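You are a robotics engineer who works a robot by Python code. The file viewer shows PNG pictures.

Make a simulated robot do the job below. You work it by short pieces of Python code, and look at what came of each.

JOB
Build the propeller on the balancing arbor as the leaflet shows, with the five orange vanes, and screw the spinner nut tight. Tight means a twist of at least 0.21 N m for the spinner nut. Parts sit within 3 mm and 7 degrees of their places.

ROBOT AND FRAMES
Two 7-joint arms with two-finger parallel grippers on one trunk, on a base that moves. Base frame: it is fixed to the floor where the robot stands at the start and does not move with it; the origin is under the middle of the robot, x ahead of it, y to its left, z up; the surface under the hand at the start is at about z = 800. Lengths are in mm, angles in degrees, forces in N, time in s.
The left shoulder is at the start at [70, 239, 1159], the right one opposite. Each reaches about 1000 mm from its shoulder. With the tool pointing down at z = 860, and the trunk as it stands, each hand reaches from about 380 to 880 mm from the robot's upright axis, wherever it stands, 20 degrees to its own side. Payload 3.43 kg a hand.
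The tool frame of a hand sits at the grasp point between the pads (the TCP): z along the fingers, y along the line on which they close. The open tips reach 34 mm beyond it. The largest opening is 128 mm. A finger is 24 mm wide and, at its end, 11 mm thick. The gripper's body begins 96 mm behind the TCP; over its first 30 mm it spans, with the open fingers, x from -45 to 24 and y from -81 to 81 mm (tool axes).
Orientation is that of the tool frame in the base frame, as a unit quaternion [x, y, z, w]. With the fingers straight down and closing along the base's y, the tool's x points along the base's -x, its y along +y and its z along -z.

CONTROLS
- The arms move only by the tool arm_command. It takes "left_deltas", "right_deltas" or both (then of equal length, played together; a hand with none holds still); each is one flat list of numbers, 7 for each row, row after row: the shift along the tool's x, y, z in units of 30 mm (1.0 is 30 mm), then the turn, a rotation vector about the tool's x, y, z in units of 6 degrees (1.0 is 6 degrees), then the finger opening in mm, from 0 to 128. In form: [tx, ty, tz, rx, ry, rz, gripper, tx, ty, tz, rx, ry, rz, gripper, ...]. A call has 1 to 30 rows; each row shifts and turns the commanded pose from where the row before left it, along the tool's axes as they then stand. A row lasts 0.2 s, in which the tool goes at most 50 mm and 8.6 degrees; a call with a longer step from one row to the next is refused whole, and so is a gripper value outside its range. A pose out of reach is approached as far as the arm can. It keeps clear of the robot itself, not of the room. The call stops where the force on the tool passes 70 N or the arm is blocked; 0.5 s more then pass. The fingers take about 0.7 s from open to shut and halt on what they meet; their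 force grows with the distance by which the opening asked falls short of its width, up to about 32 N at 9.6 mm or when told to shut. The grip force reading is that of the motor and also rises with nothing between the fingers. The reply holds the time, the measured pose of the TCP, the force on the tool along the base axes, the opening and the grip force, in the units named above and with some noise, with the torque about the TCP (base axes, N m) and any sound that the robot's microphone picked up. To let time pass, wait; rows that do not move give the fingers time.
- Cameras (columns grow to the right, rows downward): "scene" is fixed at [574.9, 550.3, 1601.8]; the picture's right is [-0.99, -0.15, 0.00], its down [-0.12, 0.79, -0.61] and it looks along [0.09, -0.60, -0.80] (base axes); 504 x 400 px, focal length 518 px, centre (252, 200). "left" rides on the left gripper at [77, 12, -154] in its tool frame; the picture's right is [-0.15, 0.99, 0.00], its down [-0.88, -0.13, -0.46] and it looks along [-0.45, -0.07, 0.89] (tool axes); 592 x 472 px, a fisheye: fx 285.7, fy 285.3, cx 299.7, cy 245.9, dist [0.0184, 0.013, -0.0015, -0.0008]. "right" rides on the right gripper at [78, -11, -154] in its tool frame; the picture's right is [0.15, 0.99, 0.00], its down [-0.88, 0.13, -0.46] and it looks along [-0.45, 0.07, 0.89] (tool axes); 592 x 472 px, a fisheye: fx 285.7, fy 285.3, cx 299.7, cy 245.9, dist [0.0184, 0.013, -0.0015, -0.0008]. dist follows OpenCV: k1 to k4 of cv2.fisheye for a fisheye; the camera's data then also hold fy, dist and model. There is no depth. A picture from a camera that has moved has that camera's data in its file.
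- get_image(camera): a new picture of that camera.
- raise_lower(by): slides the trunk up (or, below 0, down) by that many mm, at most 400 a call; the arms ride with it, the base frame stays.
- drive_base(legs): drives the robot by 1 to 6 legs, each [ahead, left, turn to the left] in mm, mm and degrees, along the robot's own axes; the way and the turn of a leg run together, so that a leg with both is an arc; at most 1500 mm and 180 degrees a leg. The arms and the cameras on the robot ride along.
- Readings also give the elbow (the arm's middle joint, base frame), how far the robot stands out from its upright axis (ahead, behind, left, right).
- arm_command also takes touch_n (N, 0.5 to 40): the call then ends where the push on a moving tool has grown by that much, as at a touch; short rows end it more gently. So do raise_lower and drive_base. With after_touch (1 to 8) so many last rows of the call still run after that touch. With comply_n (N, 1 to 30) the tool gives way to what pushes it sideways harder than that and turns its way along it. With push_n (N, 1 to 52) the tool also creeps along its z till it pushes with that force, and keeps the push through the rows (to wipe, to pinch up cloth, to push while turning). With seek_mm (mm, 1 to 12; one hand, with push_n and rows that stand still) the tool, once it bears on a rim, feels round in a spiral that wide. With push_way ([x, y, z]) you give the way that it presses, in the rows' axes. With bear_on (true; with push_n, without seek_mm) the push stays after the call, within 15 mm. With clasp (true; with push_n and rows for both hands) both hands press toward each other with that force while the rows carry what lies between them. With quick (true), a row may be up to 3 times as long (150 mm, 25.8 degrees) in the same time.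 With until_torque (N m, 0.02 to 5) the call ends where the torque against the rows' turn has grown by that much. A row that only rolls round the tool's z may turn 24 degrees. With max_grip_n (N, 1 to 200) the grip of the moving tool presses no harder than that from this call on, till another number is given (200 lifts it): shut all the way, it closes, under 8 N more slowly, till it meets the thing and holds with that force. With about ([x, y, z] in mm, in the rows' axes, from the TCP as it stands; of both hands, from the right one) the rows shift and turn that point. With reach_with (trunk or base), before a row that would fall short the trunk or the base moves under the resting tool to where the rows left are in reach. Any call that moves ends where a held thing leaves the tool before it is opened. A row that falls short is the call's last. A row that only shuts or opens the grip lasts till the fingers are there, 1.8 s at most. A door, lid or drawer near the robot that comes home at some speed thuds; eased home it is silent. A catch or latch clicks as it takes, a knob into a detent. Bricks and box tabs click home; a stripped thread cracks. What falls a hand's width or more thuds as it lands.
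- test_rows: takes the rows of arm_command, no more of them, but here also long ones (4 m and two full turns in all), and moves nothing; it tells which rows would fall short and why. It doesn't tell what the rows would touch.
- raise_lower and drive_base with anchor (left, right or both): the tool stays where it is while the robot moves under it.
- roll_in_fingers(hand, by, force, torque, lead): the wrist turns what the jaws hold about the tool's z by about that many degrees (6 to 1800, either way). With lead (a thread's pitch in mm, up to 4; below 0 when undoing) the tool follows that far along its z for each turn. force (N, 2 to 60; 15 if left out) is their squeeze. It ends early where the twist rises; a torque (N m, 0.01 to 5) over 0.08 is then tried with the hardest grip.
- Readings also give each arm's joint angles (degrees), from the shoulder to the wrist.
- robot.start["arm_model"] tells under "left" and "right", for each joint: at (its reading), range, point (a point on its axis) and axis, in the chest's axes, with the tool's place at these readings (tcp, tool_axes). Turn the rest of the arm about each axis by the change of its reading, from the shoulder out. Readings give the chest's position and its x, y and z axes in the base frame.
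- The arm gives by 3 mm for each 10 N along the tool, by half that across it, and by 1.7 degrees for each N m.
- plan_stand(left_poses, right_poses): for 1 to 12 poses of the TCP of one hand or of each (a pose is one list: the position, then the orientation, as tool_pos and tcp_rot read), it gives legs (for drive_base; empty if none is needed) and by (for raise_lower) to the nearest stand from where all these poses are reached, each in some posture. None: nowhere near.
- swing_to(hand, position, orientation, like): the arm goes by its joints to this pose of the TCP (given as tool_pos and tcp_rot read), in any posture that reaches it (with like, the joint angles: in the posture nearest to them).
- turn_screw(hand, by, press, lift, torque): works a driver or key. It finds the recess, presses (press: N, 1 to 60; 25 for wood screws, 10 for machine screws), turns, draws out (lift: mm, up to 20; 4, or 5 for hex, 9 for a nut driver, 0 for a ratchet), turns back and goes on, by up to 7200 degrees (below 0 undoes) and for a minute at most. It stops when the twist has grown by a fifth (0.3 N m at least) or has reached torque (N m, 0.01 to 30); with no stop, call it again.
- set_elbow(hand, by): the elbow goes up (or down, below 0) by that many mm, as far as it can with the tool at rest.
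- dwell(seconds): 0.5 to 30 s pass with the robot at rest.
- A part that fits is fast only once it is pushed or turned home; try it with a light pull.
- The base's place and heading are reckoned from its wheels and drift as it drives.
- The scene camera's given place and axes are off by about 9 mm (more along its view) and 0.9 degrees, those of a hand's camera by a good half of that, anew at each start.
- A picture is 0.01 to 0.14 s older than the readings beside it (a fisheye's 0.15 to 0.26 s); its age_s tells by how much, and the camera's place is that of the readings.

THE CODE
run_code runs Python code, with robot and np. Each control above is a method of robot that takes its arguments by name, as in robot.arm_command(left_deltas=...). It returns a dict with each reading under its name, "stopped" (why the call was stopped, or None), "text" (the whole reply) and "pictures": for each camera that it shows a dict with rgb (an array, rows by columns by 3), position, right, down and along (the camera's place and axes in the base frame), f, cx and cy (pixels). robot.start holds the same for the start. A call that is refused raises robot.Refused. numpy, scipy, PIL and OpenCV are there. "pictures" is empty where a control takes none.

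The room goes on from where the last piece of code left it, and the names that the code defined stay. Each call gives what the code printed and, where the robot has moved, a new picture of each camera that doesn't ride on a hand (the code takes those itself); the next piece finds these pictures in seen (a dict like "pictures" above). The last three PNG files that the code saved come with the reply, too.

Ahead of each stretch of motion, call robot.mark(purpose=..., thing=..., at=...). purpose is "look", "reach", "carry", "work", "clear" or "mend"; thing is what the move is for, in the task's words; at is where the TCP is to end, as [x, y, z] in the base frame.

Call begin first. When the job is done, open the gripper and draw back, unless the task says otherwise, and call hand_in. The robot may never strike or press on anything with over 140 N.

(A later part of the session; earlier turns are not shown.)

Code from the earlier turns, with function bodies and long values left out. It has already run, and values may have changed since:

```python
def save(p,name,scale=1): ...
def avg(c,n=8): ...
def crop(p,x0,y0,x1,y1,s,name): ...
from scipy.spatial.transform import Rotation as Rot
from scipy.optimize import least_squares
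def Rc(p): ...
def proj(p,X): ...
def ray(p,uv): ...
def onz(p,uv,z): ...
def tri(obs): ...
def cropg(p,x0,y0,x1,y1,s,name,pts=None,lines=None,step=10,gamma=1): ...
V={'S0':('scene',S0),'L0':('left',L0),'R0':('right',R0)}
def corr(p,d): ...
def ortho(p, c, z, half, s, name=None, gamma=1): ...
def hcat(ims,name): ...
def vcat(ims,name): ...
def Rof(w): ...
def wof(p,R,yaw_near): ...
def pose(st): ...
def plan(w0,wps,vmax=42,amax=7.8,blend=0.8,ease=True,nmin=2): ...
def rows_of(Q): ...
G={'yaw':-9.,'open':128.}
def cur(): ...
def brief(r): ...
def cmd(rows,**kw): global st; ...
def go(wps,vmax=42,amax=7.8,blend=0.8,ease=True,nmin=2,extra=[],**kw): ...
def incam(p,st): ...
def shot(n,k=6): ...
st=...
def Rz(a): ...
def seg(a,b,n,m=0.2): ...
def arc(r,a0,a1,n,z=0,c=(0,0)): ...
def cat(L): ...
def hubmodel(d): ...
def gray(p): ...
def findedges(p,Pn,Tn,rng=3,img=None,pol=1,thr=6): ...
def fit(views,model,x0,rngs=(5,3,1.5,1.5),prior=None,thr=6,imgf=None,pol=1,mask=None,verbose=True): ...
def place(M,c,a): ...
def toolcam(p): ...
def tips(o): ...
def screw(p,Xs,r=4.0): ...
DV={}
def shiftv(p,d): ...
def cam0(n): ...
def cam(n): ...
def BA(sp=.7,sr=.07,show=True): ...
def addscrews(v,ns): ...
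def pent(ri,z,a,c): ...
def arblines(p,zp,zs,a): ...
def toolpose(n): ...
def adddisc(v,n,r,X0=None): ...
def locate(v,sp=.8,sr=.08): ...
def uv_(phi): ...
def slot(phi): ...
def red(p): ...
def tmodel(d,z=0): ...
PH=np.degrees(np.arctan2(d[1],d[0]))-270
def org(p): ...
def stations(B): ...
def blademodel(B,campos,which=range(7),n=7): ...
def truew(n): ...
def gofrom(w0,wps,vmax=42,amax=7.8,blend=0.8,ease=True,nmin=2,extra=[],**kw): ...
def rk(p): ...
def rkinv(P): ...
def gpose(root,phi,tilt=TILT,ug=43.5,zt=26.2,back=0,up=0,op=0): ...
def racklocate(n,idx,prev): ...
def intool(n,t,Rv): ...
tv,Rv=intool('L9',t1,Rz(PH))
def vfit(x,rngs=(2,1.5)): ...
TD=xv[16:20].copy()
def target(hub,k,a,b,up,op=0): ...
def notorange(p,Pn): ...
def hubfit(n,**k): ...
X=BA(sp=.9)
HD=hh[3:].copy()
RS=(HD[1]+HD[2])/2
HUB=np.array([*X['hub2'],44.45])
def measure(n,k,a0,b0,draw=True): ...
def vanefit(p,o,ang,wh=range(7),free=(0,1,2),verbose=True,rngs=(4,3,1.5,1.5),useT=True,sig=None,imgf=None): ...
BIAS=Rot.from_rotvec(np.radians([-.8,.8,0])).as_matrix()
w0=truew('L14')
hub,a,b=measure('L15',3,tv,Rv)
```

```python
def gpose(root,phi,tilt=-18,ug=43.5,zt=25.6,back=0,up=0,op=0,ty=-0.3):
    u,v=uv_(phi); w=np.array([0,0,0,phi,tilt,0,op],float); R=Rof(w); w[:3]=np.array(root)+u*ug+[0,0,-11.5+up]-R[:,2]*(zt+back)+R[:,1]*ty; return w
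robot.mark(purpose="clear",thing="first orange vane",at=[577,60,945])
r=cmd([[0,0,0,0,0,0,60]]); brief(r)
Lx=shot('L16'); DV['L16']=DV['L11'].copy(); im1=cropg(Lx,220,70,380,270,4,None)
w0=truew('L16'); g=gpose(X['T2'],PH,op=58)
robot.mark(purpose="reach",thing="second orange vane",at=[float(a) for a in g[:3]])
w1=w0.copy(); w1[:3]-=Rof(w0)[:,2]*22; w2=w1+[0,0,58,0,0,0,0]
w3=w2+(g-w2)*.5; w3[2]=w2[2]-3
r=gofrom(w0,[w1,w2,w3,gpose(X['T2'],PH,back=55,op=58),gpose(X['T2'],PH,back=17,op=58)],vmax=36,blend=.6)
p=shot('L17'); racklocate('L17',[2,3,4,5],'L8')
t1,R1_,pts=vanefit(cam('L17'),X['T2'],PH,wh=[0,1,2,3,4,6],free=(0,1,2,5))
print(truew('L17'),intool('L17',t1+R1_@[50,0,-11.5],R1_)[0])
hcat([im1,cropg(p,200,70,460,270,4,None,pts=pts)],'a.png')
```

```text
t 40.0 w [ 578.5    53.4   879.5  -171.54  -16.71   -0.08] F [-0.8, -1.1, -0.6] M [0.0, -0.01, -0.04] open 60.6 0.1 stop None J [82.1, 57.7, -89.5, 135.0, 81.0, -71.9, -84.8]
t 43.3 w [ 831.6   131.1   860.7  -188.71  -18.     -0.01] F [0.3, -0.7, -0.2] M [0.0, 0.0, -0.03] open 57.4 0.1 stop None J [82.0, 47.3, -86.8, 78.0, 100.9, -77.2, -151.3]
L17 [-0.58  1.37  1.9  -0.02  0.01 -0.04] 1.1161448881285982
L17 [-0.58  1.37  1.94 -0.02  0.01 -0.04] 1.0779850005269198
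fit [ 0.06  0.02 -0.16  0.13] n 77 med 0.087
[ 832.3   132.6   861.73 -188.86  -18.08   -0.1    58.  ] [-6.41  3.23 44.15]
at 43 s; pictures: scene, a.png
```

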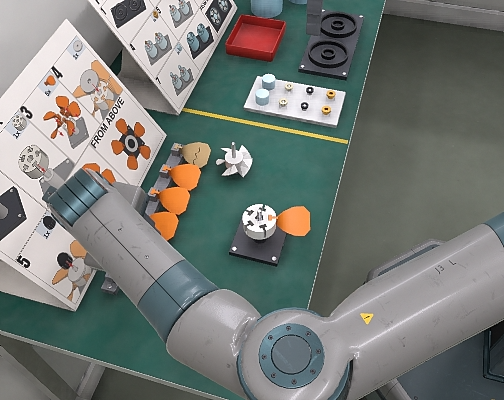

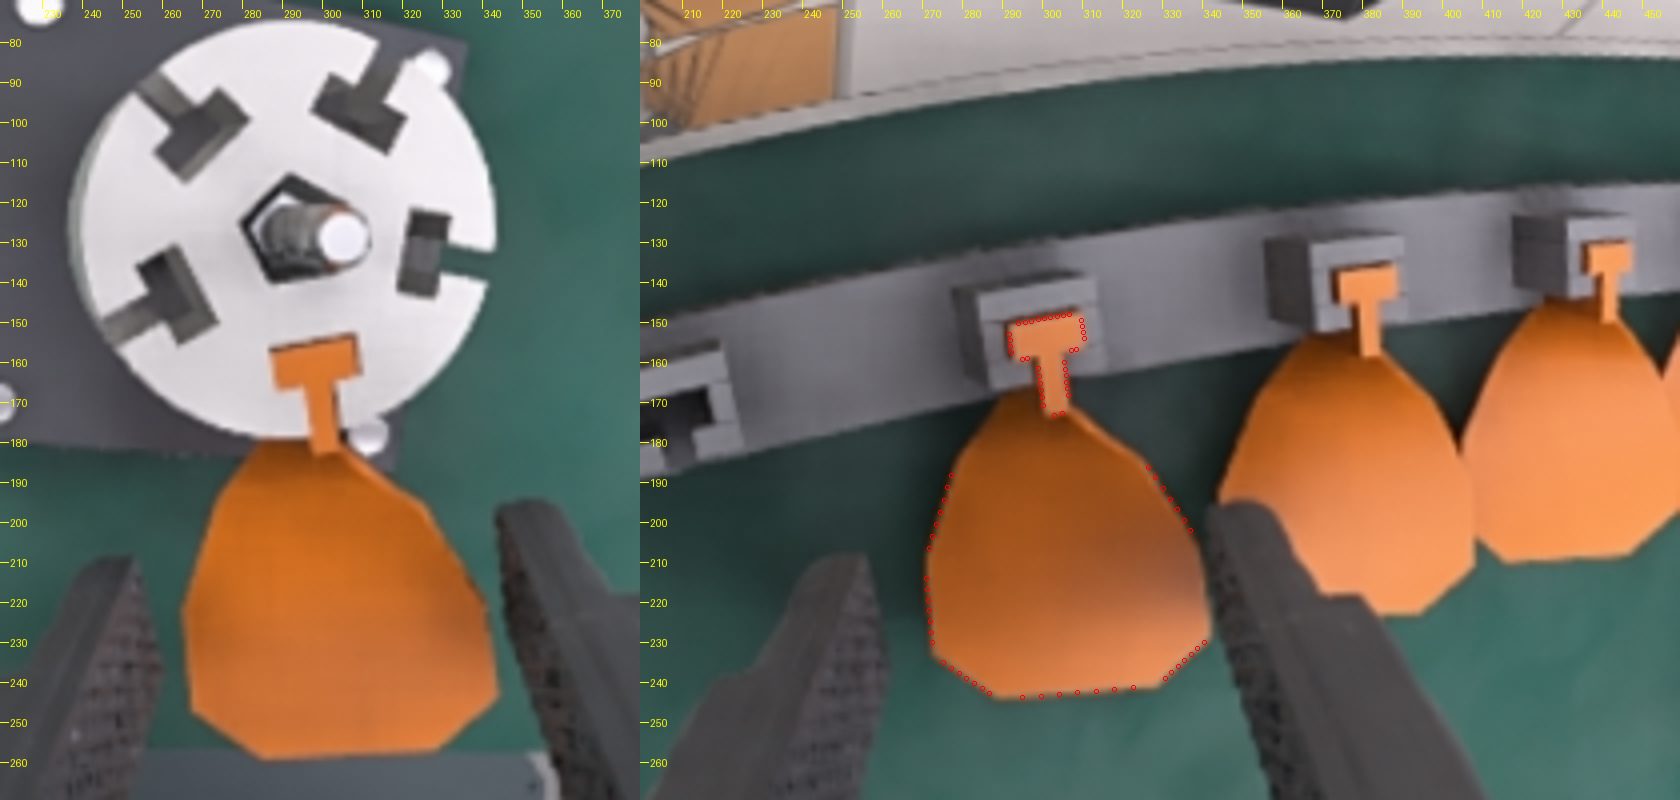

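```python
for n in ['L8','L9']:
    ta,Ra,_=vanefit(cam(n),X['T1'],PH,wh=[0,2,3,4,6],free=(0,1,2,5)); print(n,intool(n,ta+Ra@[50,0,-11.5],Ra)[0])
r=gofrom(truew('L17'),[gpose(t1,PH,back=13,op=58),gpose(t1,PH,back=0.6,op=55)],vmax=6,blend=.4,extra=[[0,0,0,0,0,0,55]]*2)
print(r.get('left_mean force'))
p=shot('L18'); racklocate('L18',[2,3,4,5],'L17')
t1,R1_,pts=vanefit(cam('L18'),X['T2'],PH,wh=[0,2,3,4,6],free=(0,1,2,5))
print(truew('L18'),intool('L18',t1+R1_@[50,0,-11.5],R1_)[0])
cropg(p,200,70,460,270,4,'a.png',pts=pts)
```

```text
fit [ 0.12 -0.02 -0.07  0.12] n 70 med 0.112
L8 [-6.94 -0.65 24.4 ]
fit [ 0.05  0.21 -0.26  1.03] n 67 med 0.148
L9 [-6.82  0.49 23.97]
t 44.9 w [ 831.4   123.4   845.4  -189.3   -18.25   -0.13] F [0.1, 0.1, 0.0] M [-0.01, -0.02, 0.03] open 54.5 0.1 stop None J [80.6, 46.5, -86.8, 78.0, 100.1, -75.9, -151.2]
[0.5, 0.22, -0.29]
L18 [-0.76  0.53  0.79  0.    0.   -0.02] 0.4400357041365927
L18 [-0.76  0.54  0.77  0.    0.   -0.02] 0.43996010916332823
fit [ 0.06  0.09 -0.35  0.1 ] n 70 med 0.138
[ 830.81  122.9   844.85 -189.35  -18.17   -0.05   55.  ] [-6.43 -0.87 25.27]
at 45 s; pictures: scene, a.png
```

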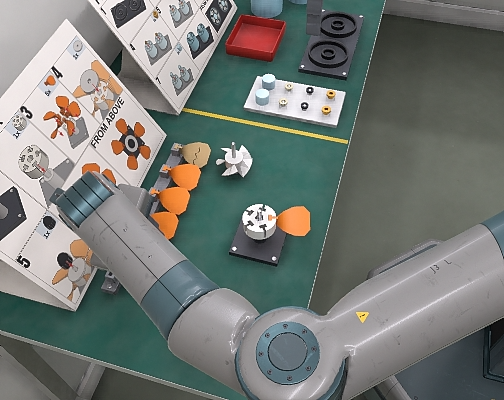

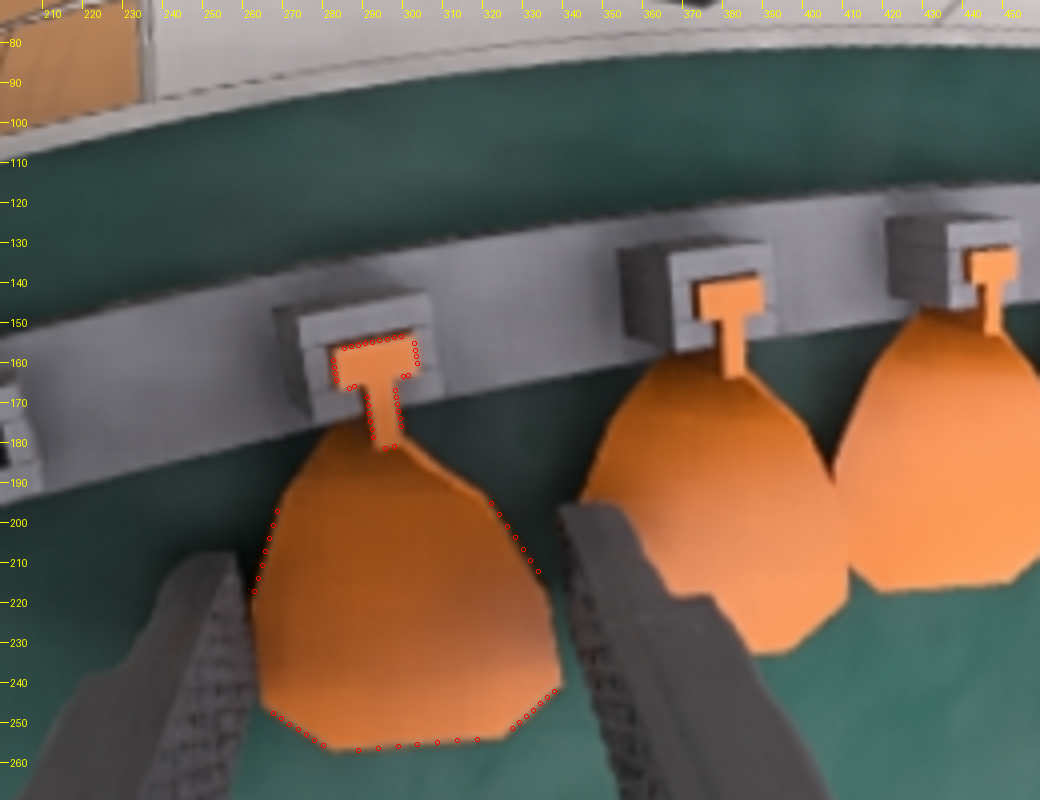

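```python
def closeon(n,t1,R1_,name,i,idx):
    c=intool(n,t1+R1_@[50,0,-11.5],R1_)[0]; d=c-[-6.7,.5,24.3]; d[0]=0
    r=cmd([[*(d/30),0,0,0,52]]+[[0]*7]*3); brief(r); print(r.get('left_mean force'))
    p=shot(name); racklocate(name,idx,n)
    t,R,pts=vanefit(cam(name),X[f'T{i}'],PH,wh=[0,2,3,4,6],free=(0,1,2,5)); print(intool(name,t+R@[50,0,-11.5],R)[0])
    tv,Rv=intool(name,t,Rz(PH)); vanefit(toolcam(p),tv,Rv,wh=[0,2,3,4,6],free=range(6),sig=[3]*6)
    cropg(p,200,70,460,270,4,'a.png',pts=pts); return tv,Rv
tv,Rv=closeon('L18',t1,R1_,'L19',2,[2,3,4,5])
a,b,_=vanefit(toolcam(V['L19'][1]),tv,Rv,wh=[0,2,3,4,6],free=range(6),sig=[3]*6)
def carrypath(w0,wt,f=.2):
    m1=w0+(wt-w0)*f; m1[2]=wt[2]+30; m2=wt.copy(); m2[2]+=40
    return [w0+[0,0,30,0,0,0,0],m1,m2,wt]
w0=truew('L19')
for k in [4,0]:
    wt=target(HUB,k,a,b,27); Q=plan(w0,[w0+[0,0,28,0,0,0,0]]+carrypath(w0+[0,0,28,0,0,0,0],wt)+[target(HUB,k,a,b,-5)],vmax=40,amax=12,ease=False,blend=.01)
    print(k,wt,robot.test_rows(left_deltas=[float(x) for r in rows_of(Q) for x in r])['text'])
```

```text
t 45.8 w [ 831.6   123.7   844.9  -189.3   -18.23    0.21] F [-1.0, 0.0, 2.4] M [-0.07, -0.02, -0.07] open 49.6 32.0 stop None J [80.4, 46.6, -86.6, 78.2, 100.0, -75.6, -151.3]
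[-0.35, -1.39, 1.98]
L19 [ 0.46 -1.09  0.4  -0.01 -0.    0.07] 0.9862141072568522
L19 [ 0.46 -1.09  0.39 -0.01 -0.    0.07] 0.992890413000436
fit [-0.08 -0.19  0.09  1.82] n 67 med 0.192
[-6.36  0.66 24.26]
fit [ 0.15  0.36 -1.    2.91 -0.29  0.22] n 76 med 0.066
fit [ 0.15  0.36 -1.    2.91 -0.29  0.22] n 76 med 0.066
4 [ 619.95  113.33  911.96 -243.82  -16.16   -0.29    0.  ] left hand would fall short: row 9 (row 9: joint 6, 7 at its end (1 is at the shoulder); short by 11.0 mm and 0.0 degrees; another posture of the arm reaches the last pose; with reach_with the robot looks for a place from which the rows are in reach)
0 [690.26  93.51 911.96  44.18 -16.16  -0.29   0.  ] every row is in reach
at 46 s; pictures: scene, a.png
```

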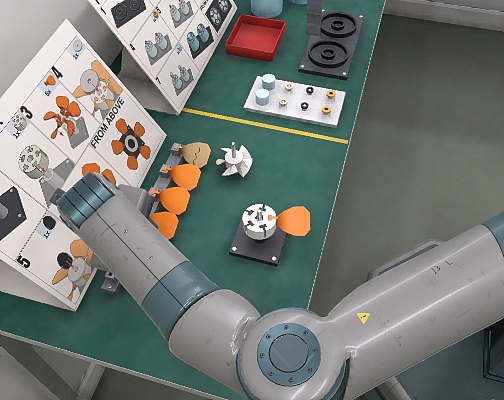

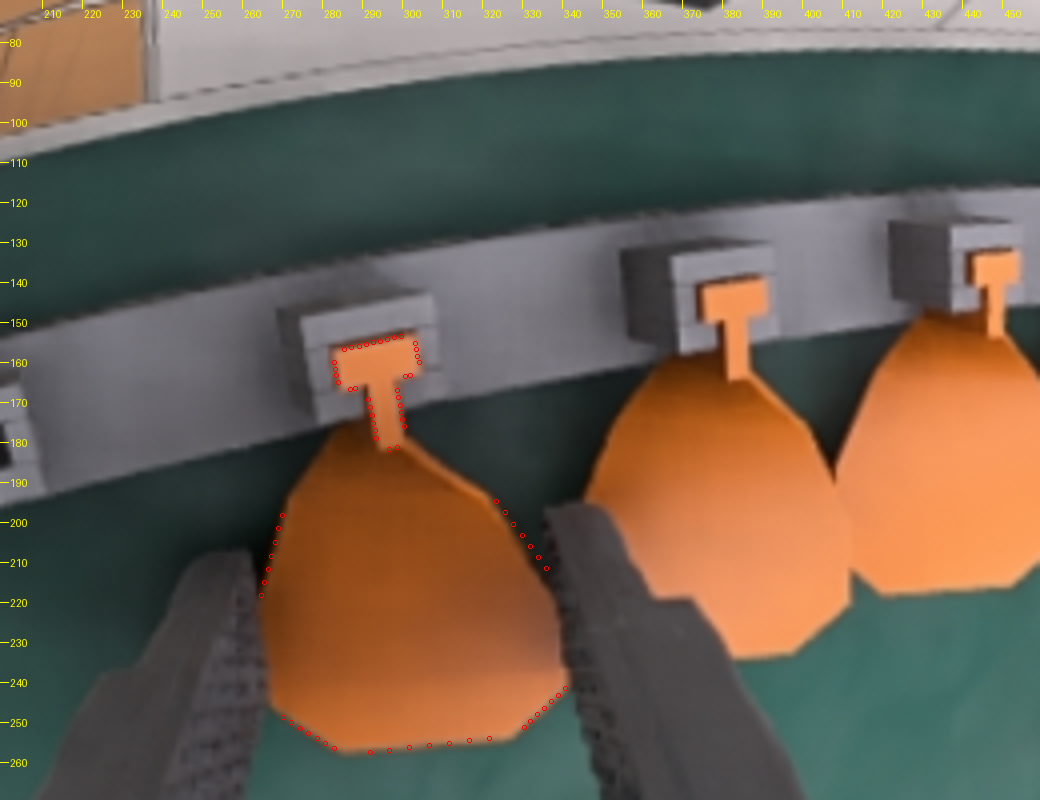

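```python
robot.mark(purpose="carry",thing="second orange vane",at=[620,113,882])
w0=truew('L19')
r=gofrom(w0,[w0+[0,-.2,3,0,0,0,0],w0+[.8,-.2,28,0,0,0,0]],vmax=5,ease=False,touch_n=12)
p=shot('L20'); racklocate('L20',[3,4,5],'L19')
a,b,pts=vanefit(toolcam(p),tv,Rv,wh=[0,2,3,4,6],free=range(6),sig=[3]*6)
cropg(p,200,70,460,270,4,'a.png',pts=pts)
w0=truew('L20'); wt=target(HUB,4,a,b,27)
m2=wt+[0,14,9,0,0,0,0]; m1=w0+(m2-w0)*.4; m1[2]=wt[2]+2; m1[3]=w0[3]+(wt[3]-w0[3])*.25
wps=[w0+[0,0,14,0,0,0,0],m1,m2,wt]
for ex in [0,-2,-5]:
    Q=plan(w0,wps+[wt+[0,0,0,ex,0,0,0],target(HUB,4,a,b,-5)+[0,0,0,ex,0,0,0]],vmax=30,amax=8,ease=False,blend=.01)
    print(ex,len(Q),robot.test_rows(left_deltas=[float(x) for r in rows_of(Q) for x in r])['text'])
```

```text
t 47.6 w [ 831.8   122.9   871.2  -189.18  -18.13    0.07] F [-0.5, 0.1, -0.6] M [0.03, 0.03, 0.01] open 49.7 31.8 stop None J [82.3, 46.8, -85.6, 78.6, 100.6, -78.2, -150.4]
L20 [ 1.23 -0.2   0.49 -0.   -0.01  0.02] 0.4067289755289136
L20 [ 1.23 -0.21  0.49 -0.   -0.01  0.02] 0.4066451449480899
fit [-0.07  1.26 -3.09  2.58 -2.31 -0.36] n 71 med 0.063
0 12 left hand would fall short: row 11 (row 11: joint 7 at its end (1 is at the shoulder); short by 9.0 mm and 1.0 degrees; another posture of the arm reaches the last pose; with reach_with the robot looks for a place from which the rows are in reach)
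-2 12 left hand would fall short: row 10, 11 (row 10: joint 6, 7 at its end (1 is at the shoulder); short by 9.0 mm and 1.0 degrees; another posture of the arm reaches the last pose; with reach_with the robot looks for a place from which the rows are in reach)
-5 12 left hand would fall short: row 10, 11 (row 10: joint 6, 7 at its end (1 is at the shoulder); short by 7.0 mm and 4.0 degrees; another posture of the arm reaches the last pose; with reach_with the robot looks for a place from which the rows are in reach)
at 48 s; pictures: scene, a.png
```

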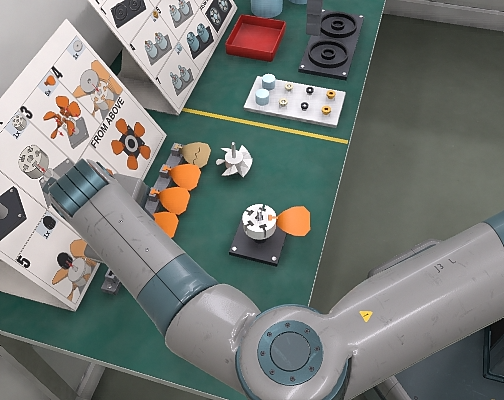

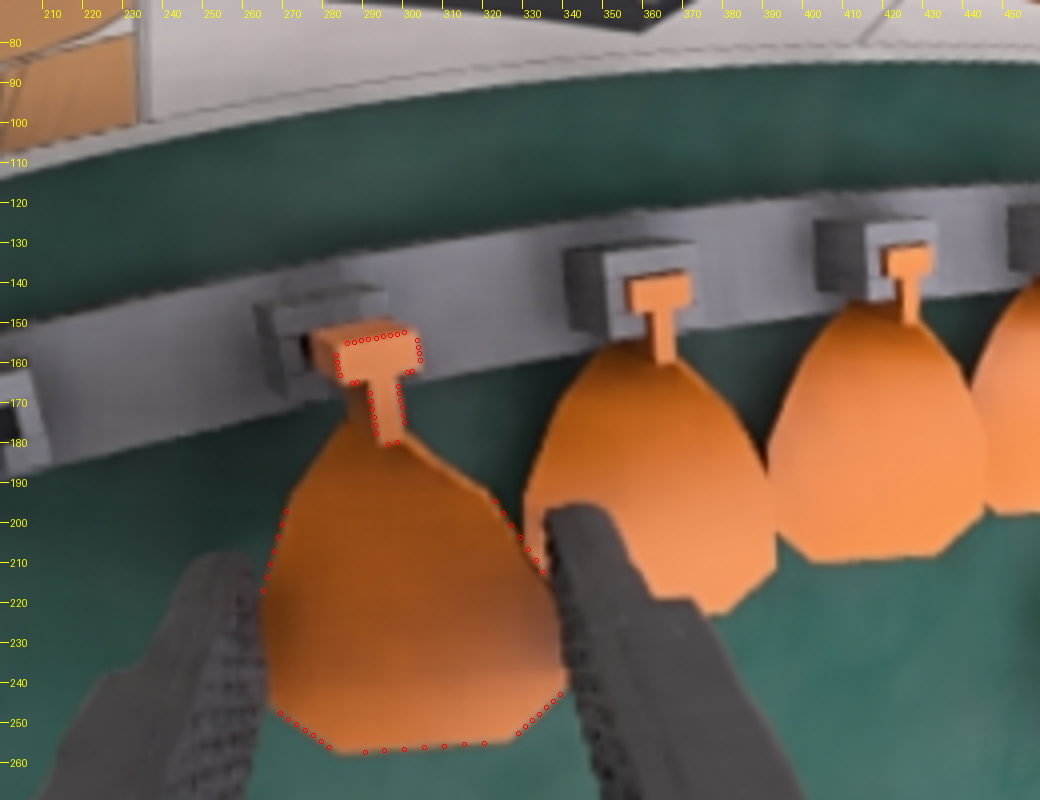

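```python
AM=robot.start['arm_model']['left']
def fk(q):
    R=np.eye(3); t=np.zeros(3); el=None
    for i in range(7):
        ax=np.array(AM['axis'][i]); pt=np.array(AM['point'][i]); 
        if i==3: el=R@pt+t
        Ri=Rot.from_rotvec(ax/np.linalg.norm(ax)*np.radians(q[i]-AM['at'][i])).as_matrix()
        t=R@(pt-Ri@pt)+t; R=R@Ri
    return R@np.array(AM['tcp'])+t,R@np.array(AM['tool_axes']).T,el
CP=np.array(st['chest position']); CR=np.array(st['chest axes']).T
q0=np.array(st['left_joint angles']); p_,R_,_=fk(q0); print(CP+CR@p_,wof(p_,CR@R_,-189)[3:],cur())
def ik(w,q3,dz=0,dxy=(0,0),qi=None):
    qi=np.array([85,50,-87,100,95,-85,-170.]) if qi is None else qi
    def f(q):
        p,R,_=fk(q); return np.r_[CP+[*dxy,dz]+CR@p-w[:3],300*Rot.from_matrix(Rof(w).T@CR@R).as_rotvec(),(q[2]-q3)*3]
    s=least_squares(f,qi); return s.x,CP+[*dxy,dz]+CR@fk(s.x)[2],s.cost
for dz,dxy in [(0,(0,0)),(-100,(0,0)),(100,(0,0)),(0,(0,80))]:
  for up in [27,-3]:
    for q3 in [-110,-100,-87,-70]:
        print(dz,dxy,up,*ik(target(HUB,4,a,b,up),q3,dz,dxy)[:2])
print(ik(target(HUB,0,a,b,10),-87,qi=np.array([85,50,-87,100,95,-85,150.])),ik(target(HUB,0,a,b,10),-87,0,(0,80),qi=np.array([85,50,-87,100,95,-85,150.])))
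```

```text
[828.63 123.68 874.88] [-189.27  -18.11    0.33] [ 831.8   122.9   871.2  -189.18  -18.13    0.07    0.  ]
0 (0, 0) 27 [ 102.92   55.31 -110.    115.45  109.48  -76.05 -179.59] [ 521.32  443.49 1204.46]
0 (0, 0) 27 [  95.49   56.43 -100.    115.45  106.91  -81.11 -177.9 ] [ 520.31  448.07 1174.81]
0 (0, 0) 27 [  85.71   56.76  -87.    115.45  103.93  -87.55 -176.12] [ 519.    449.56 1137.29]
0 (0, 0) 27 [  73.02   55.31  -70.    115.45  100.23  -96.28 -174.25] [ 517.19  444.14 1087.32]
0 (0, 0) -3 [  99.2    55.14 -110.    115.07  106.46  -74.06 -179.72] [ 524.77  442.12 1187.36]
0 (0, 0) -3 [  91.8    56.26 -100.    115.07  103.86  -79.21 -178.29] [ 521.88  447.03 1157.83]
0 (0, 0) -3 [  82.03   56.59  -87.    115.06  100.83  -85.75 -176.85] [ 518.19  448.91 1120.42]
0 (0, 0) -3 [  69.37   55.14  -70.    115.06   97.02  -94.59 -175.46] [ 513.2   443.96 1070.53]
-100 (0, 0) 27 [ 115.02   54.7  -110.    114.09  119.81  -82.98 -179.89] [ 508.03  442.71 1160.39]
-100 (0, 0) 27 [ 107.66   55.83 -100.    114.09  117.25  -87.7  -177.32] [ 513.3   446.39 1130.87]
-100 (0, 0) 27 [  97.95   56.16  -87.    114.09  114.34  -93.76 -174.39] [ 519.91  446.64 1093.63]
-100 (0, 0) 27 [  85.36   54.7   -70.    114.09  110.86 -102.08 -170.9 ] [ 528.61  439.41 1044.29]
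-100 (0, 0) -3 [ 111.48   55.08 -110.    114.93  116.72  -80.84 -179.7 ] [ 512.27  443.82 1143.81]
-100 (0, 0) -3 [ 104.08   56.2  -100.    114.93  114.17  -85.67 -177.39] [ 515.67  447.74 1114.17]
-100 (0, 0) -3 [  94.32   56.53  -87.    114.93  111.25  -91.85 -174.8 ] [ 519.93  448.35 1076.74]
-100 (0, 0) -3 [  81.67   55.07  -70.    114.92  107.74 -100.3  -171.8 ] [ 525.51  441.69 1027.08]
100 (0, 0) 27 [  90.64   54.11 -110.    112.75   99.93  -69.47 -180.48] [ 531.66  436.02 1247.11]
100 (0, 0) 27 [  83.34   55.24 -100.    112.74   97.2   -74.82 -179.64] [ 524.53  441.77 1218.16]
100 (0, 0) 27 [  73.7    55.58  -87.    112.74   93.96  -81.56 -178.96] [ 515.41  444.57 1181.32]
100 (0, 0) 27 [  61.22   54.11  -70.    112.74   89.79  -90.63 -178.67] [ 503.16  440.58 1132.08]
100 (0, 0) -3 [  87.07   53.4  -110.    111.15   97.44  -67.5  -181.03] [ 534.09  432.14 1229.74]
100 (0, 0) -3 [  79.84   54.54 -100.    111.15   94.63  -72.93 -180.42] [ 525.22  438.28 1201.16]
100 (0, 0) -3 [  70.3    54.88  -87.    111.15   91.26  -79.76 -180.06] [ 513.88  441.46 1164.72]
100 (0, 0) -3 [  57.93   53.4   -70.    111.15   86.89  -88.91 -180.2 ] [ 498.64  437.81 1115.97]
0 (0, 80) 27 [ 102.68   44.84 -110.    114.01  110.39  -71.66 -171.9 ] [ 567.22  460.97 1215.75]
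0 (0, 80) 27 [  95.41   46.21 -100.    114.01  106.95  -77.85 -169.73] [ 567.16  467.73 1179.67]
0 (0, 80) 27 [  85.8    46.61  -87.    114.01  103.03  -85.77 -167.59] [ 565.92  469.9  1133.63]
0 (0, 80) 27 [  73.36   44.84  -70.    114.01   98.24  -96.55 -165.57] [ 562.3   461.75 1072.71]
0 (0, 80) -3 [  99.07   44.71 -110.    113.63  107.15  -70.16 -171.75] [ 570.86  459.65 1195.55]
0 (0, 80) -3 [  91.8    46.08 -100.    113.62  103.72  -76.46 -169.94] [ 568.57  466.78 1159.62]
0 (0, 80) -3 [  82.22   46.49  -87.    113.62   99.78  -84.5  -168.24] [ 564.49  469.4  1113.77]
0 (0, 80) -3 [  69.81   44.71  -70.    113.62   94.89  -95.37 -166.85] [ 557.12  461.84 1053.14]
(array([  84.46,   40.63,  -87.  ,   99.82,   93.88, -104.61,  113.67]), array([ 587.74,  351.27, 1123.49]), np.float64(1.0728384427101928e-25)) (array([  84.58,   30.92,  -87.  ,   95.28,   94.82, -104.34,  118.99]), array([ 615.28,  363.99, 1120.62]), np.float64(7.870644059284599e-27))
at 48 s; pictures: none, as the robot has not moved
```

```python
w0=truew('L20'); wt=target(HUB,4,a,b,27)
m2=wt+[8,16,13,12,0,0,0]; m1=w0+(m2-w0)*.35; m1[2]=wt[2]+6
r=gofrom(w0,[w0+[0,0,16,0,0,0,0],m1,m2],vmax=34,blend=.6)
st=robot.drive_base(legs=[[0,90,0]],anchor='left'); brief(st); print(st['robot x, y, heading'],st['right_tool_pos'])
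p=shot('L21')
cropg(p,0,0,592,400,2,'b.png',pts=proj(cam('L21'),list(X.values())),step=50)
def hubfit(n,**k): return fit([cam(n)],lambda x:place(hubmodel(HD),x[:3],x[3]),HUB,mask=notorange,rngs=(8,6,4,2,1.5),**k)
hub,a,b=measure('L21',4,a,b)
```

```text
t 49.9 w [ 626.2   130.    925.1  -231.37  -16.23    1.81] F [0.8, 0.2, 0.4] M [0.01, -0.04, -0.02] open 49.7 31.6 stop None J [86.0, 60.4, -85.0, 116.7, 104.1, -86.5, -166.2]
t 52.5 w [ 626.6   127.7   925.6  -231.37  -16.23    1.81] F [-0.1, -0.7, 0.5] M [-0.01, 0.0, 0.03] open 49.7 31.5 stop None J [85.8, 49.8, -85.1, 118.6, 101.9, -83.9, -154.0]
[112.5, 18.5, -8.9] [582.8, -212.5, 1081.6]
fit [ 0.11  0.1  -0.52  0.   -0.18 -0.12] n 76 med 0.065
hub [642.7   54.47 872.33  44.  ] root bottom in slot axes [  8.73 -21.04  15.69] top [  8.65 -20.96  37.69] rot [-0.23 -0.17 12.54]
at 52 s; pictures: scene, b.png, a.png
```

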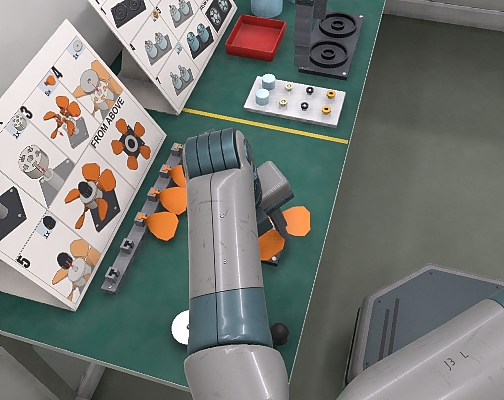

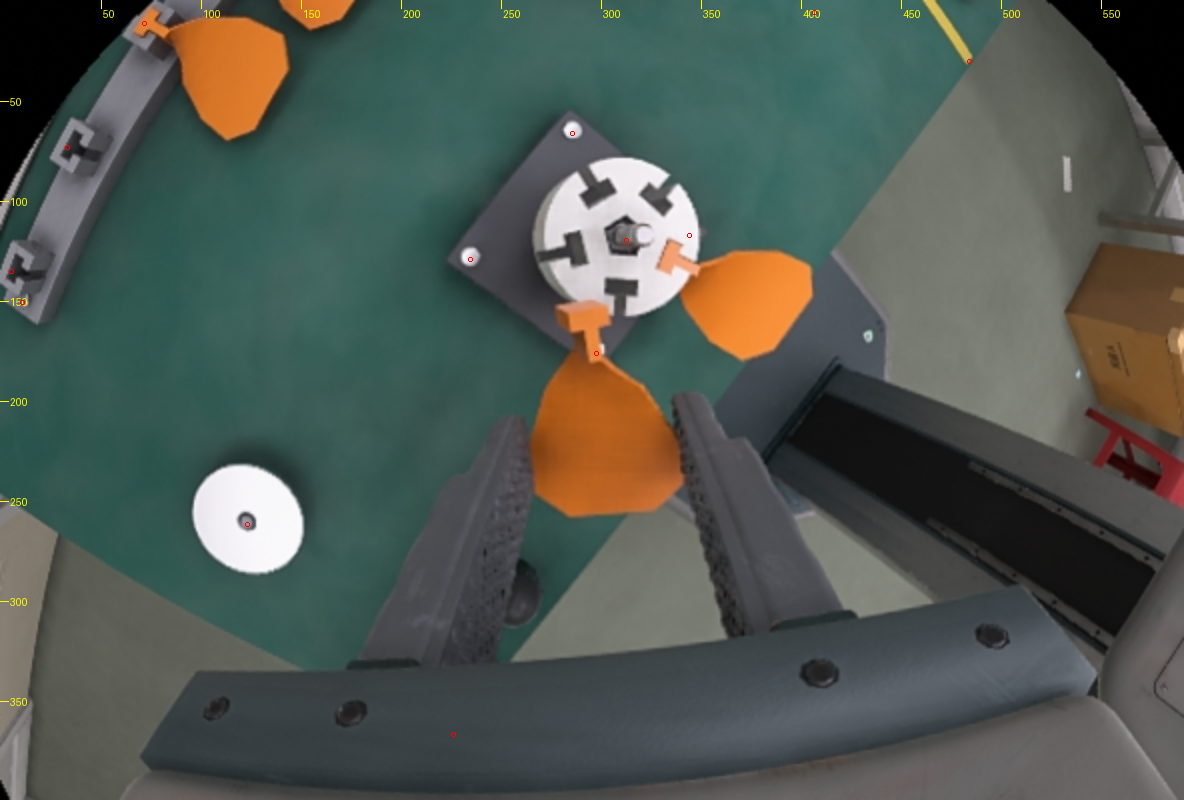

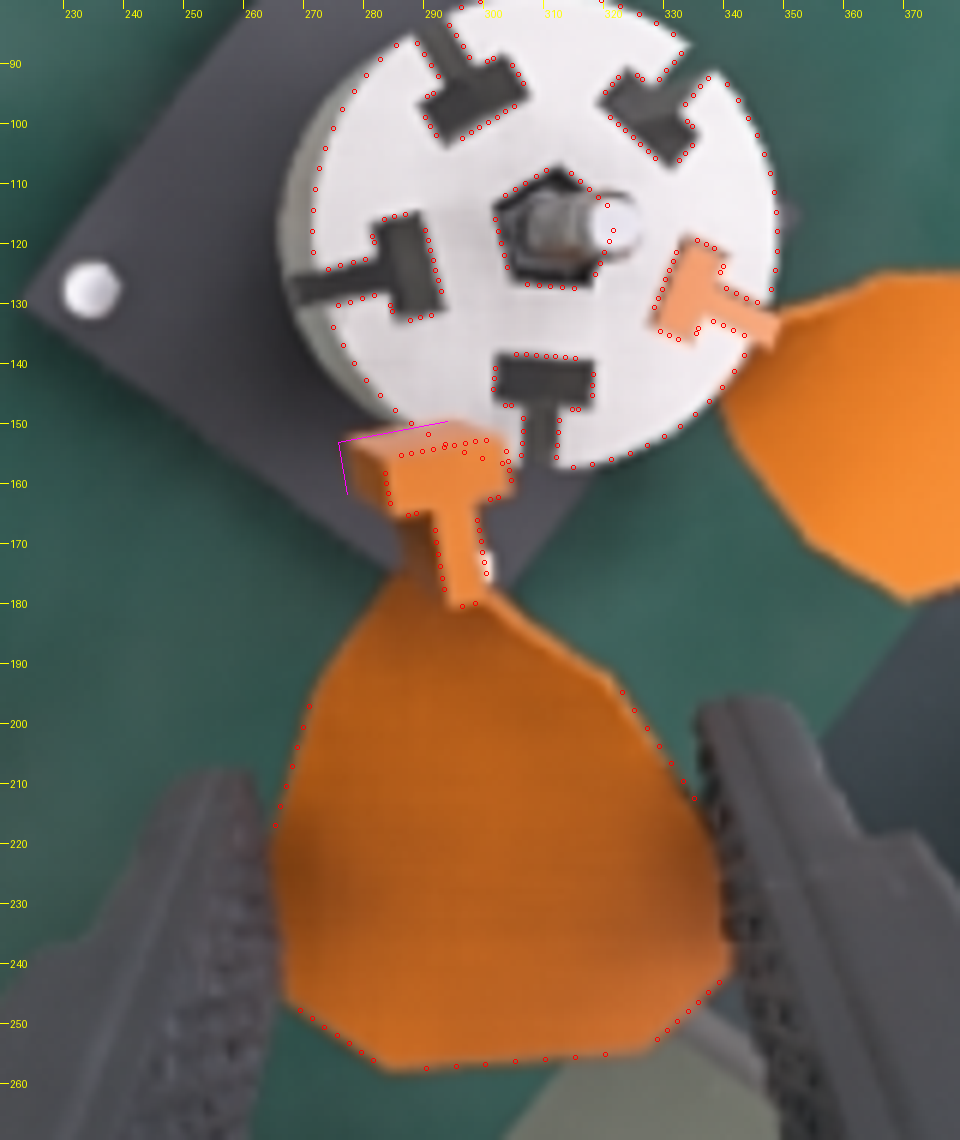

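```python
r=gofrom(truew('L21'),[target(hub,4,a,b,29),target(hub,4,a,b,24.5)],vmax=9,amax=5,blend=.5,extra=[[0]*7])
p=shot('L22'); hub,a,b=measure('L22',4,a,b)
```

```text
t 53.8 w [ 621.3   113.4   912.5  -243.81  -16.36    1.79] F [0.3, -0.9, -0.3] M [0.0, 0.0, -0.03] open 49.7 31.8 stop None J [84.3, 46.4, -85.3, 117.1, 101.9, -86.1, -164.4]
fit [ 0.04  0.07 -0.33 -0.09 -0.19 -0.01] n 76 med 0.063
hub [641.82  56.73 871.5   43.88] root bottom in slot axes [-0.27  0.19  3.43] top [-0.42  0.2  25.43] rot [-0.03 -0.4   0.12]
at 54 s; pictures: scene, a.png
```

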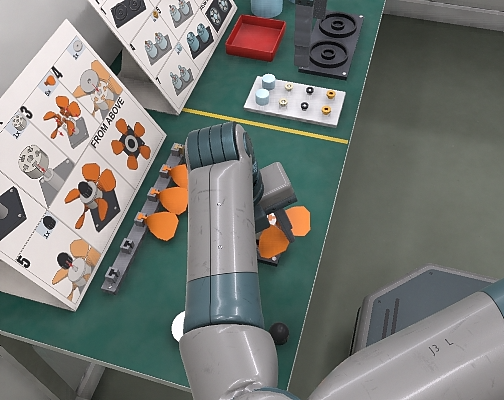

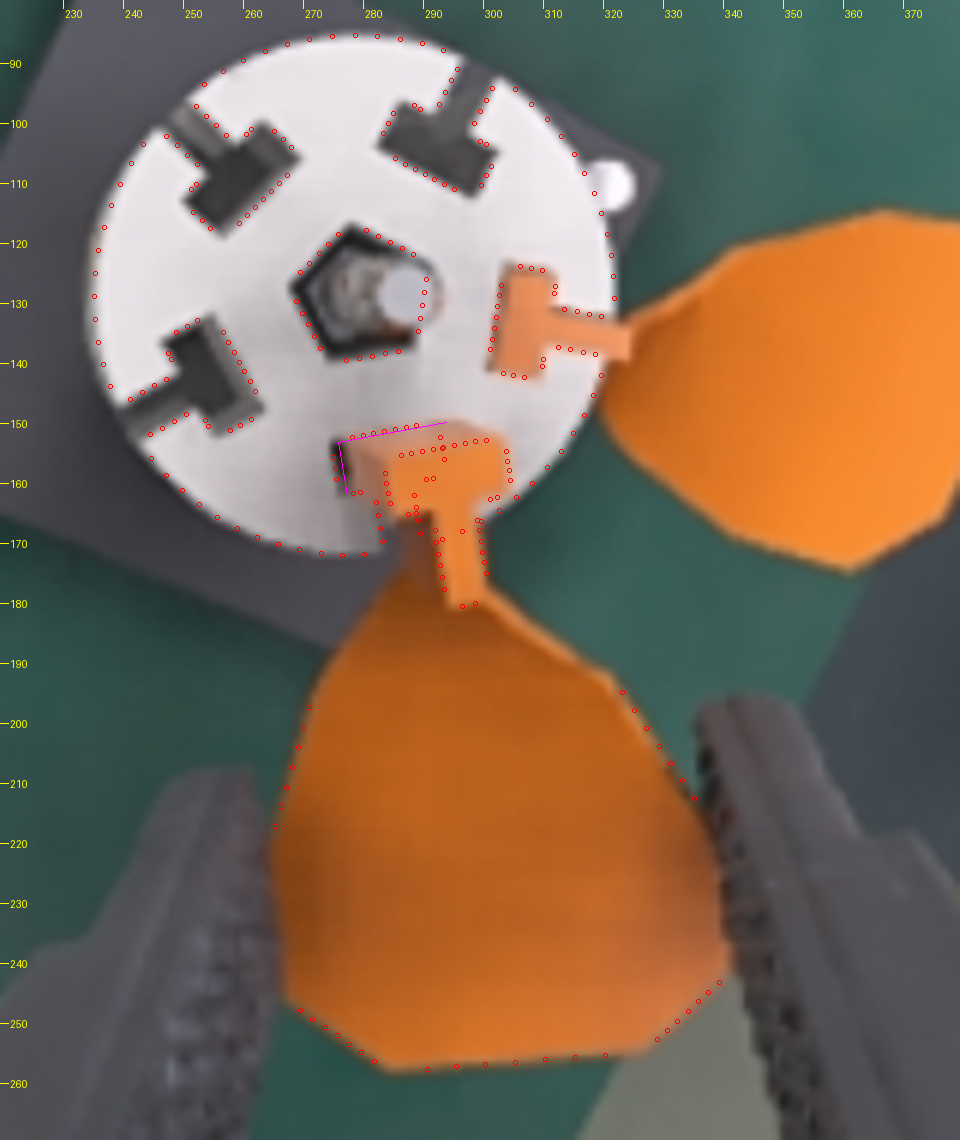

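```python
def insert(n,k,hub,a,b,end=-4.2,tn=3):
    w0=truew(n)
    Q=plan(w0,[target(hub,k,a,b,23),target(hub,k,a,b,18)],vmax=1.3,ease=False,blend=.1)
    Q+=plan(Q[-1],[target(hub,k,a,b,1)],vmax=3,ease=False)[1:]; Q+=plan(Q[-1],[target(hub,k,a,b,end)],vmax=1.3,ease=False)[1:]
    r=cmd(rows_of(Q),touch_n=tn); G['yaw']=Q[-1][3]; brief(r); return r
r=insert('L22',4,hub,a,b)
p=shot('L23'); hub2,a2,b2=measure('L23',4,a,b)
```

```text
t 56.7 w [ 619.7   115.1   896.4  -243.81  -16.63    2.23] F [-0.8, -0.5, 0.4] M [-0.01, 0.03, -0.01] open 49.7 31.2 stop stopped in row 12 (left hand): the force on the tool changed by as much as was asked; the commanded pose now lies on the row's line, as far along as the tool got J [82.5, 46.7, -85.5, 117.1, 100.3, -84.8, -165.2]
fit [-1.33 -1.29  0.46  7.72 -0.25 -2.38] n 47 med 0.169
hub [642.91  55.38 873.05  39.59] root bottom in slot axes [ -2.13   3.94 -13.04] top [-1.98  0.93  8.75] rot [7.88 0.25 2.15]
at 57 s; pictures: scene, a.png
```

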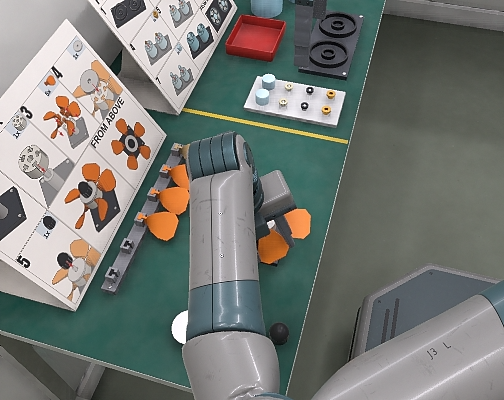

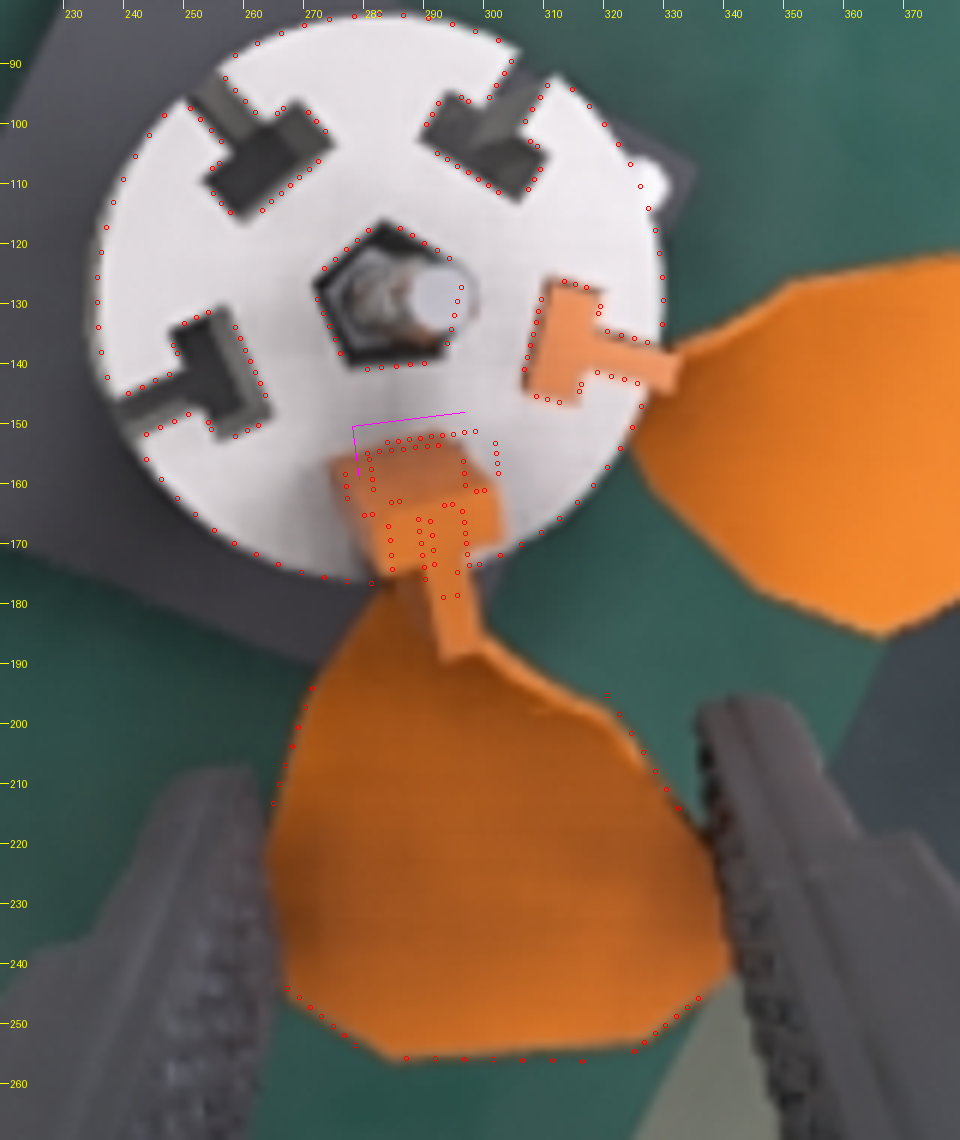

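```python
def pivot(a,b,deg):
    c=a+b@[52,0,-12]; ax=b@[0,np.cos(np.radians(26)),np.sin(np.radians(26))]; R=Rot.from_rotvec(ax*np.radians(deg)).as_matrix(); return c+R@(a-c),R@b
for dg in [10,14]:
    a2,b2=pivot(a,b,dg); hub2,a2,b2=measure('L23',4,a2,b2); print(np.degrees(Rot.from_matrix(b.T@b2).as_rotvec()),a2+b2@[52,0,-12],a+b@[52,0,-12])
print(truew('L22'),truew('L23'),target(hub2,4,a2,b2,24))
CP=np.array(st['chest position']); CR=np.array(st['chest axes']).T
print(ik(target(hub2,4,a2,b2,24),-86),ik(target(hub2,4,a2,b2,-3),-86))
addscrews('L23','C'); addscrews('L22','C'); adddisc('L23','plate',29);adddisc('L22','plate',29)
```

```text
fit [ 0.77  0.06  1.23  0.39  1.38 -0.41] n 76 med 0.067
hub [642.91  55.38 873.05  39.59] root bottom in slot axes [-0.94 -1.6  -4.26] top [ 3.05 -1.3  17.37] rot [-0.02 10.49  8.53]
[ 0.3  10.38  3.94] [-9.49 -0.26 26.1 ] [-9.01 -0.05 26.09]
fit [ 0.05  1.63 -1.96  0.42 -2.2  -2.14] n 76 med 0.087
hub [642.91  55.38 873.05  39.59] root bottom in slot axes [-0.95 -1.62 -4.21] top [ 3.04 -1.31 17.42] rot [-0.02 10.5   8.54]
[ 0.3  10.4   3.95] [-9.47 -0.25 26.07] [-9.01 -0.05 26.09]
[ 621.03  115.58  911.31 -243.85  -16.53    1.73    0.  ] [ 621.44  113.82  895.31 -243.9   -16.7     2.29    0.  ] [ 627.64  110.8   909.22 -250.92  -16.51   -8.35    0.  ]
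(array([  84.19,   38.67,  -86.  ,  109.02,  103.5 ,  -97.52, -170.28]), array([ 606.84,  425.14, 1124.8 ]), np.float64(2.060481914231985e-18)) (array([  81.11,   38.55,  -86.  ,  108.6 ,  100.52,  -96.6 , -170.96]), array([ 604.94,  424.68, 1105.8 ]), np.float64(1.1606328161272628e-18))
L23 C [206.45 154.45] [685.12  85.72   3.9 ]
L22 C [208.68 151.34] [683.66  86.63   3.88]
L23 plate [733.76 242.82  29.15]
L22 plate [732.43 242.65  29.  ]
at 57 s; pictures: a.png
```

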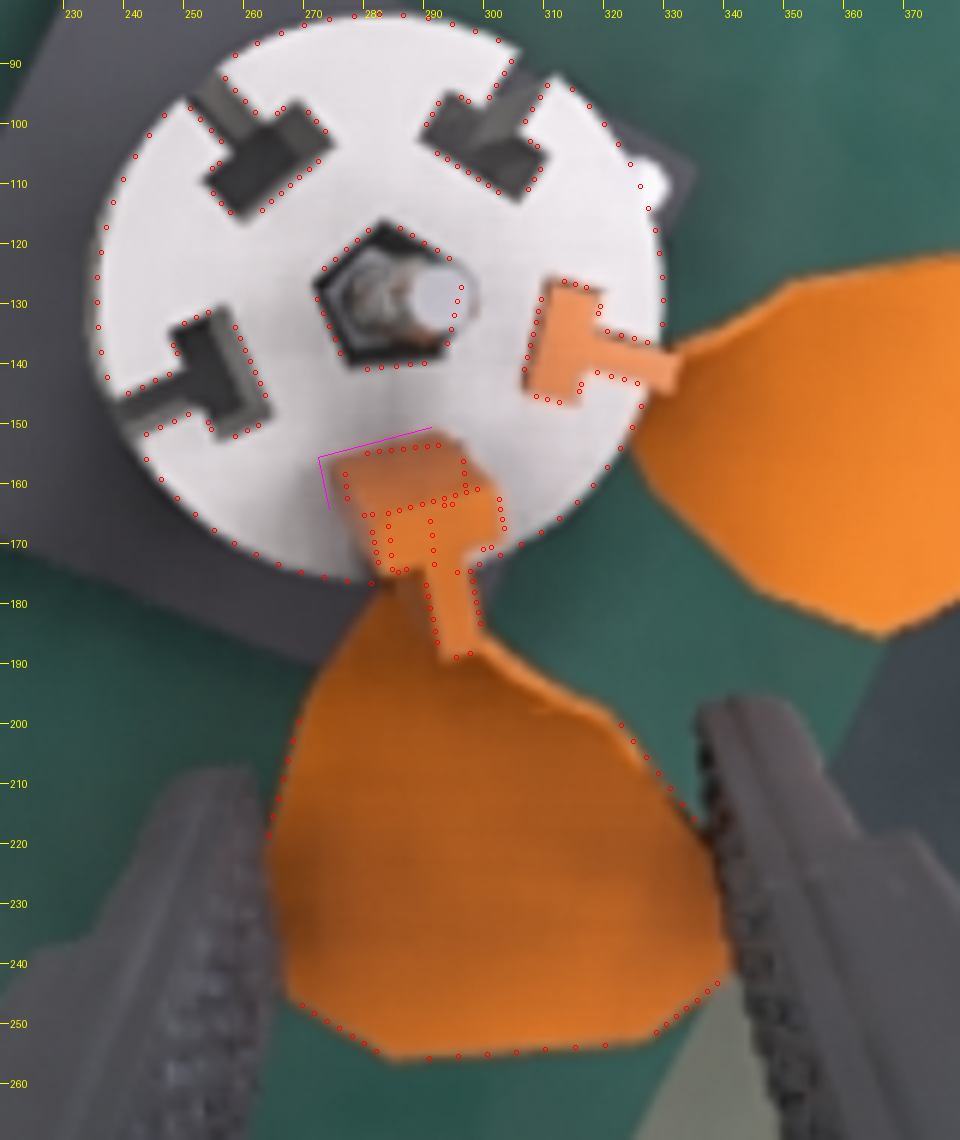

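```python
a,b,hub=a2,b2,hub2
def measure(n,k,a0,b0,draw=True,name='a.png'):
    hub=hubfit(n,verbose=False)
    a,b,pts=vanefit(toolcam(V[n][1]),a0,b0,wh=[0,2,3,4,6],free=range(6),sig=[3,3,3,3,3,3],useT=True,verbose=True)
    p,R=toolpose(n); phi=hub[3]-72*k; Rs=Rz(phi); s=hub[:3]+Rs[:,0]*RS
    Rt=R@b@BIAS; top=p+R@a; bot=top+Rt@[0,0,-18]; G['err']=Rs.T@(bot-s); G['rot']=np.degrees(Rot.from_matrix(Rs.T@Rt).as_rotvec())
    print(n,'hub',hub,'root bottom in slot axes',G['err'],'rot',G['rot'])
    if draw:
        box=np.array([[TD[0],-TD[1],0],[-TD[0],-TD[1],0],[-TD[0],TD[1],0]])
        hcat([cropg(V[n][1],220,80,380,270,4,None,pts=np.r_[pts,proj(cam(n),place(hubmodel(HD),hub[:3],hub[3])[0])],lines=[proj(cam(n),box@Rt.T+bot)]),cropg(V[n][1],265,140,315,190,15,None)],name)
    return hub,a,b
HUB[3]=40.5
w0=truew('L23')
for ex in [1,0,-1,-2]:
    Q=plan(w0,[w0+[0,0,3,0,0,0,0],target(hub,4,a,b,21)+[0,0,0,ex,0,0,0],target(hub,4,a,b,12)+[0,0,0,ex,0,0,0],target(hub,4,a,b,-4)+[0,0,0,ex,0,0,0]],vmax=4,amax=3,ease=False,blend=.01)
    print(ex,len(Q),robot.test_rows(left_deltas=[float(x) for r in rows_of(Q) for x in r])['text'])
```

```text
1 13 every row is in reach
0 13 every row is in reach
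-1 13 every row is in reach
-2 13 every row is in reach
at 57 s; pictures: scene
```

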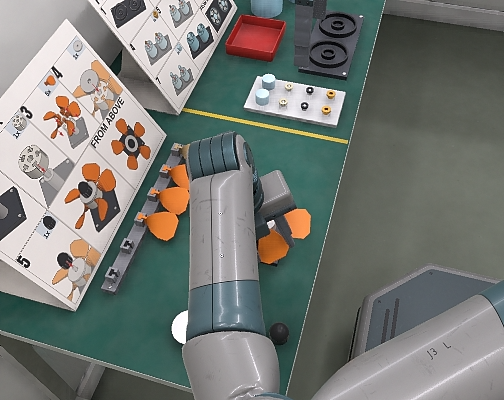

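```python
robot.mark(purpose="mend",thing="second orange vane",at=[float(x) for x in target(hub,4,a,b,-2)[:3]])
r=gofrom(w0,[w0+[0,0,4,0,0,0,0],target(hub,4,a,b,22.5),target(hub,4,a,b,20.5)],vmax=4,amax=3,blend=.3,extra=[[0]*7])
p=shot('L24'); hub,a,b=measure('L24',4,a,b)
```

```text
t 58.8 w [ 626.1   110.6   906.7  -251.21  -16.18   -8.37] F [0.2, 0.0, 0.6] M [0.0, 0.0, 0.01] open 49.7 32.1 stop None J [85.7, 39.0, -88.1, 110.4, 103.8, -96.0, -169.8]
fit [ 0.12  0.07 -0.25 -0.02 -0.07 -0.07] n 76 med 0.076
L24 hub [643.1   55.39 872.72  39.73] root bottom in slot axes [-0.14 -0.59  3.5 ] rot [-0.26 -0.03 -0.55]
at 59 s; pictures: scene, a.png
```

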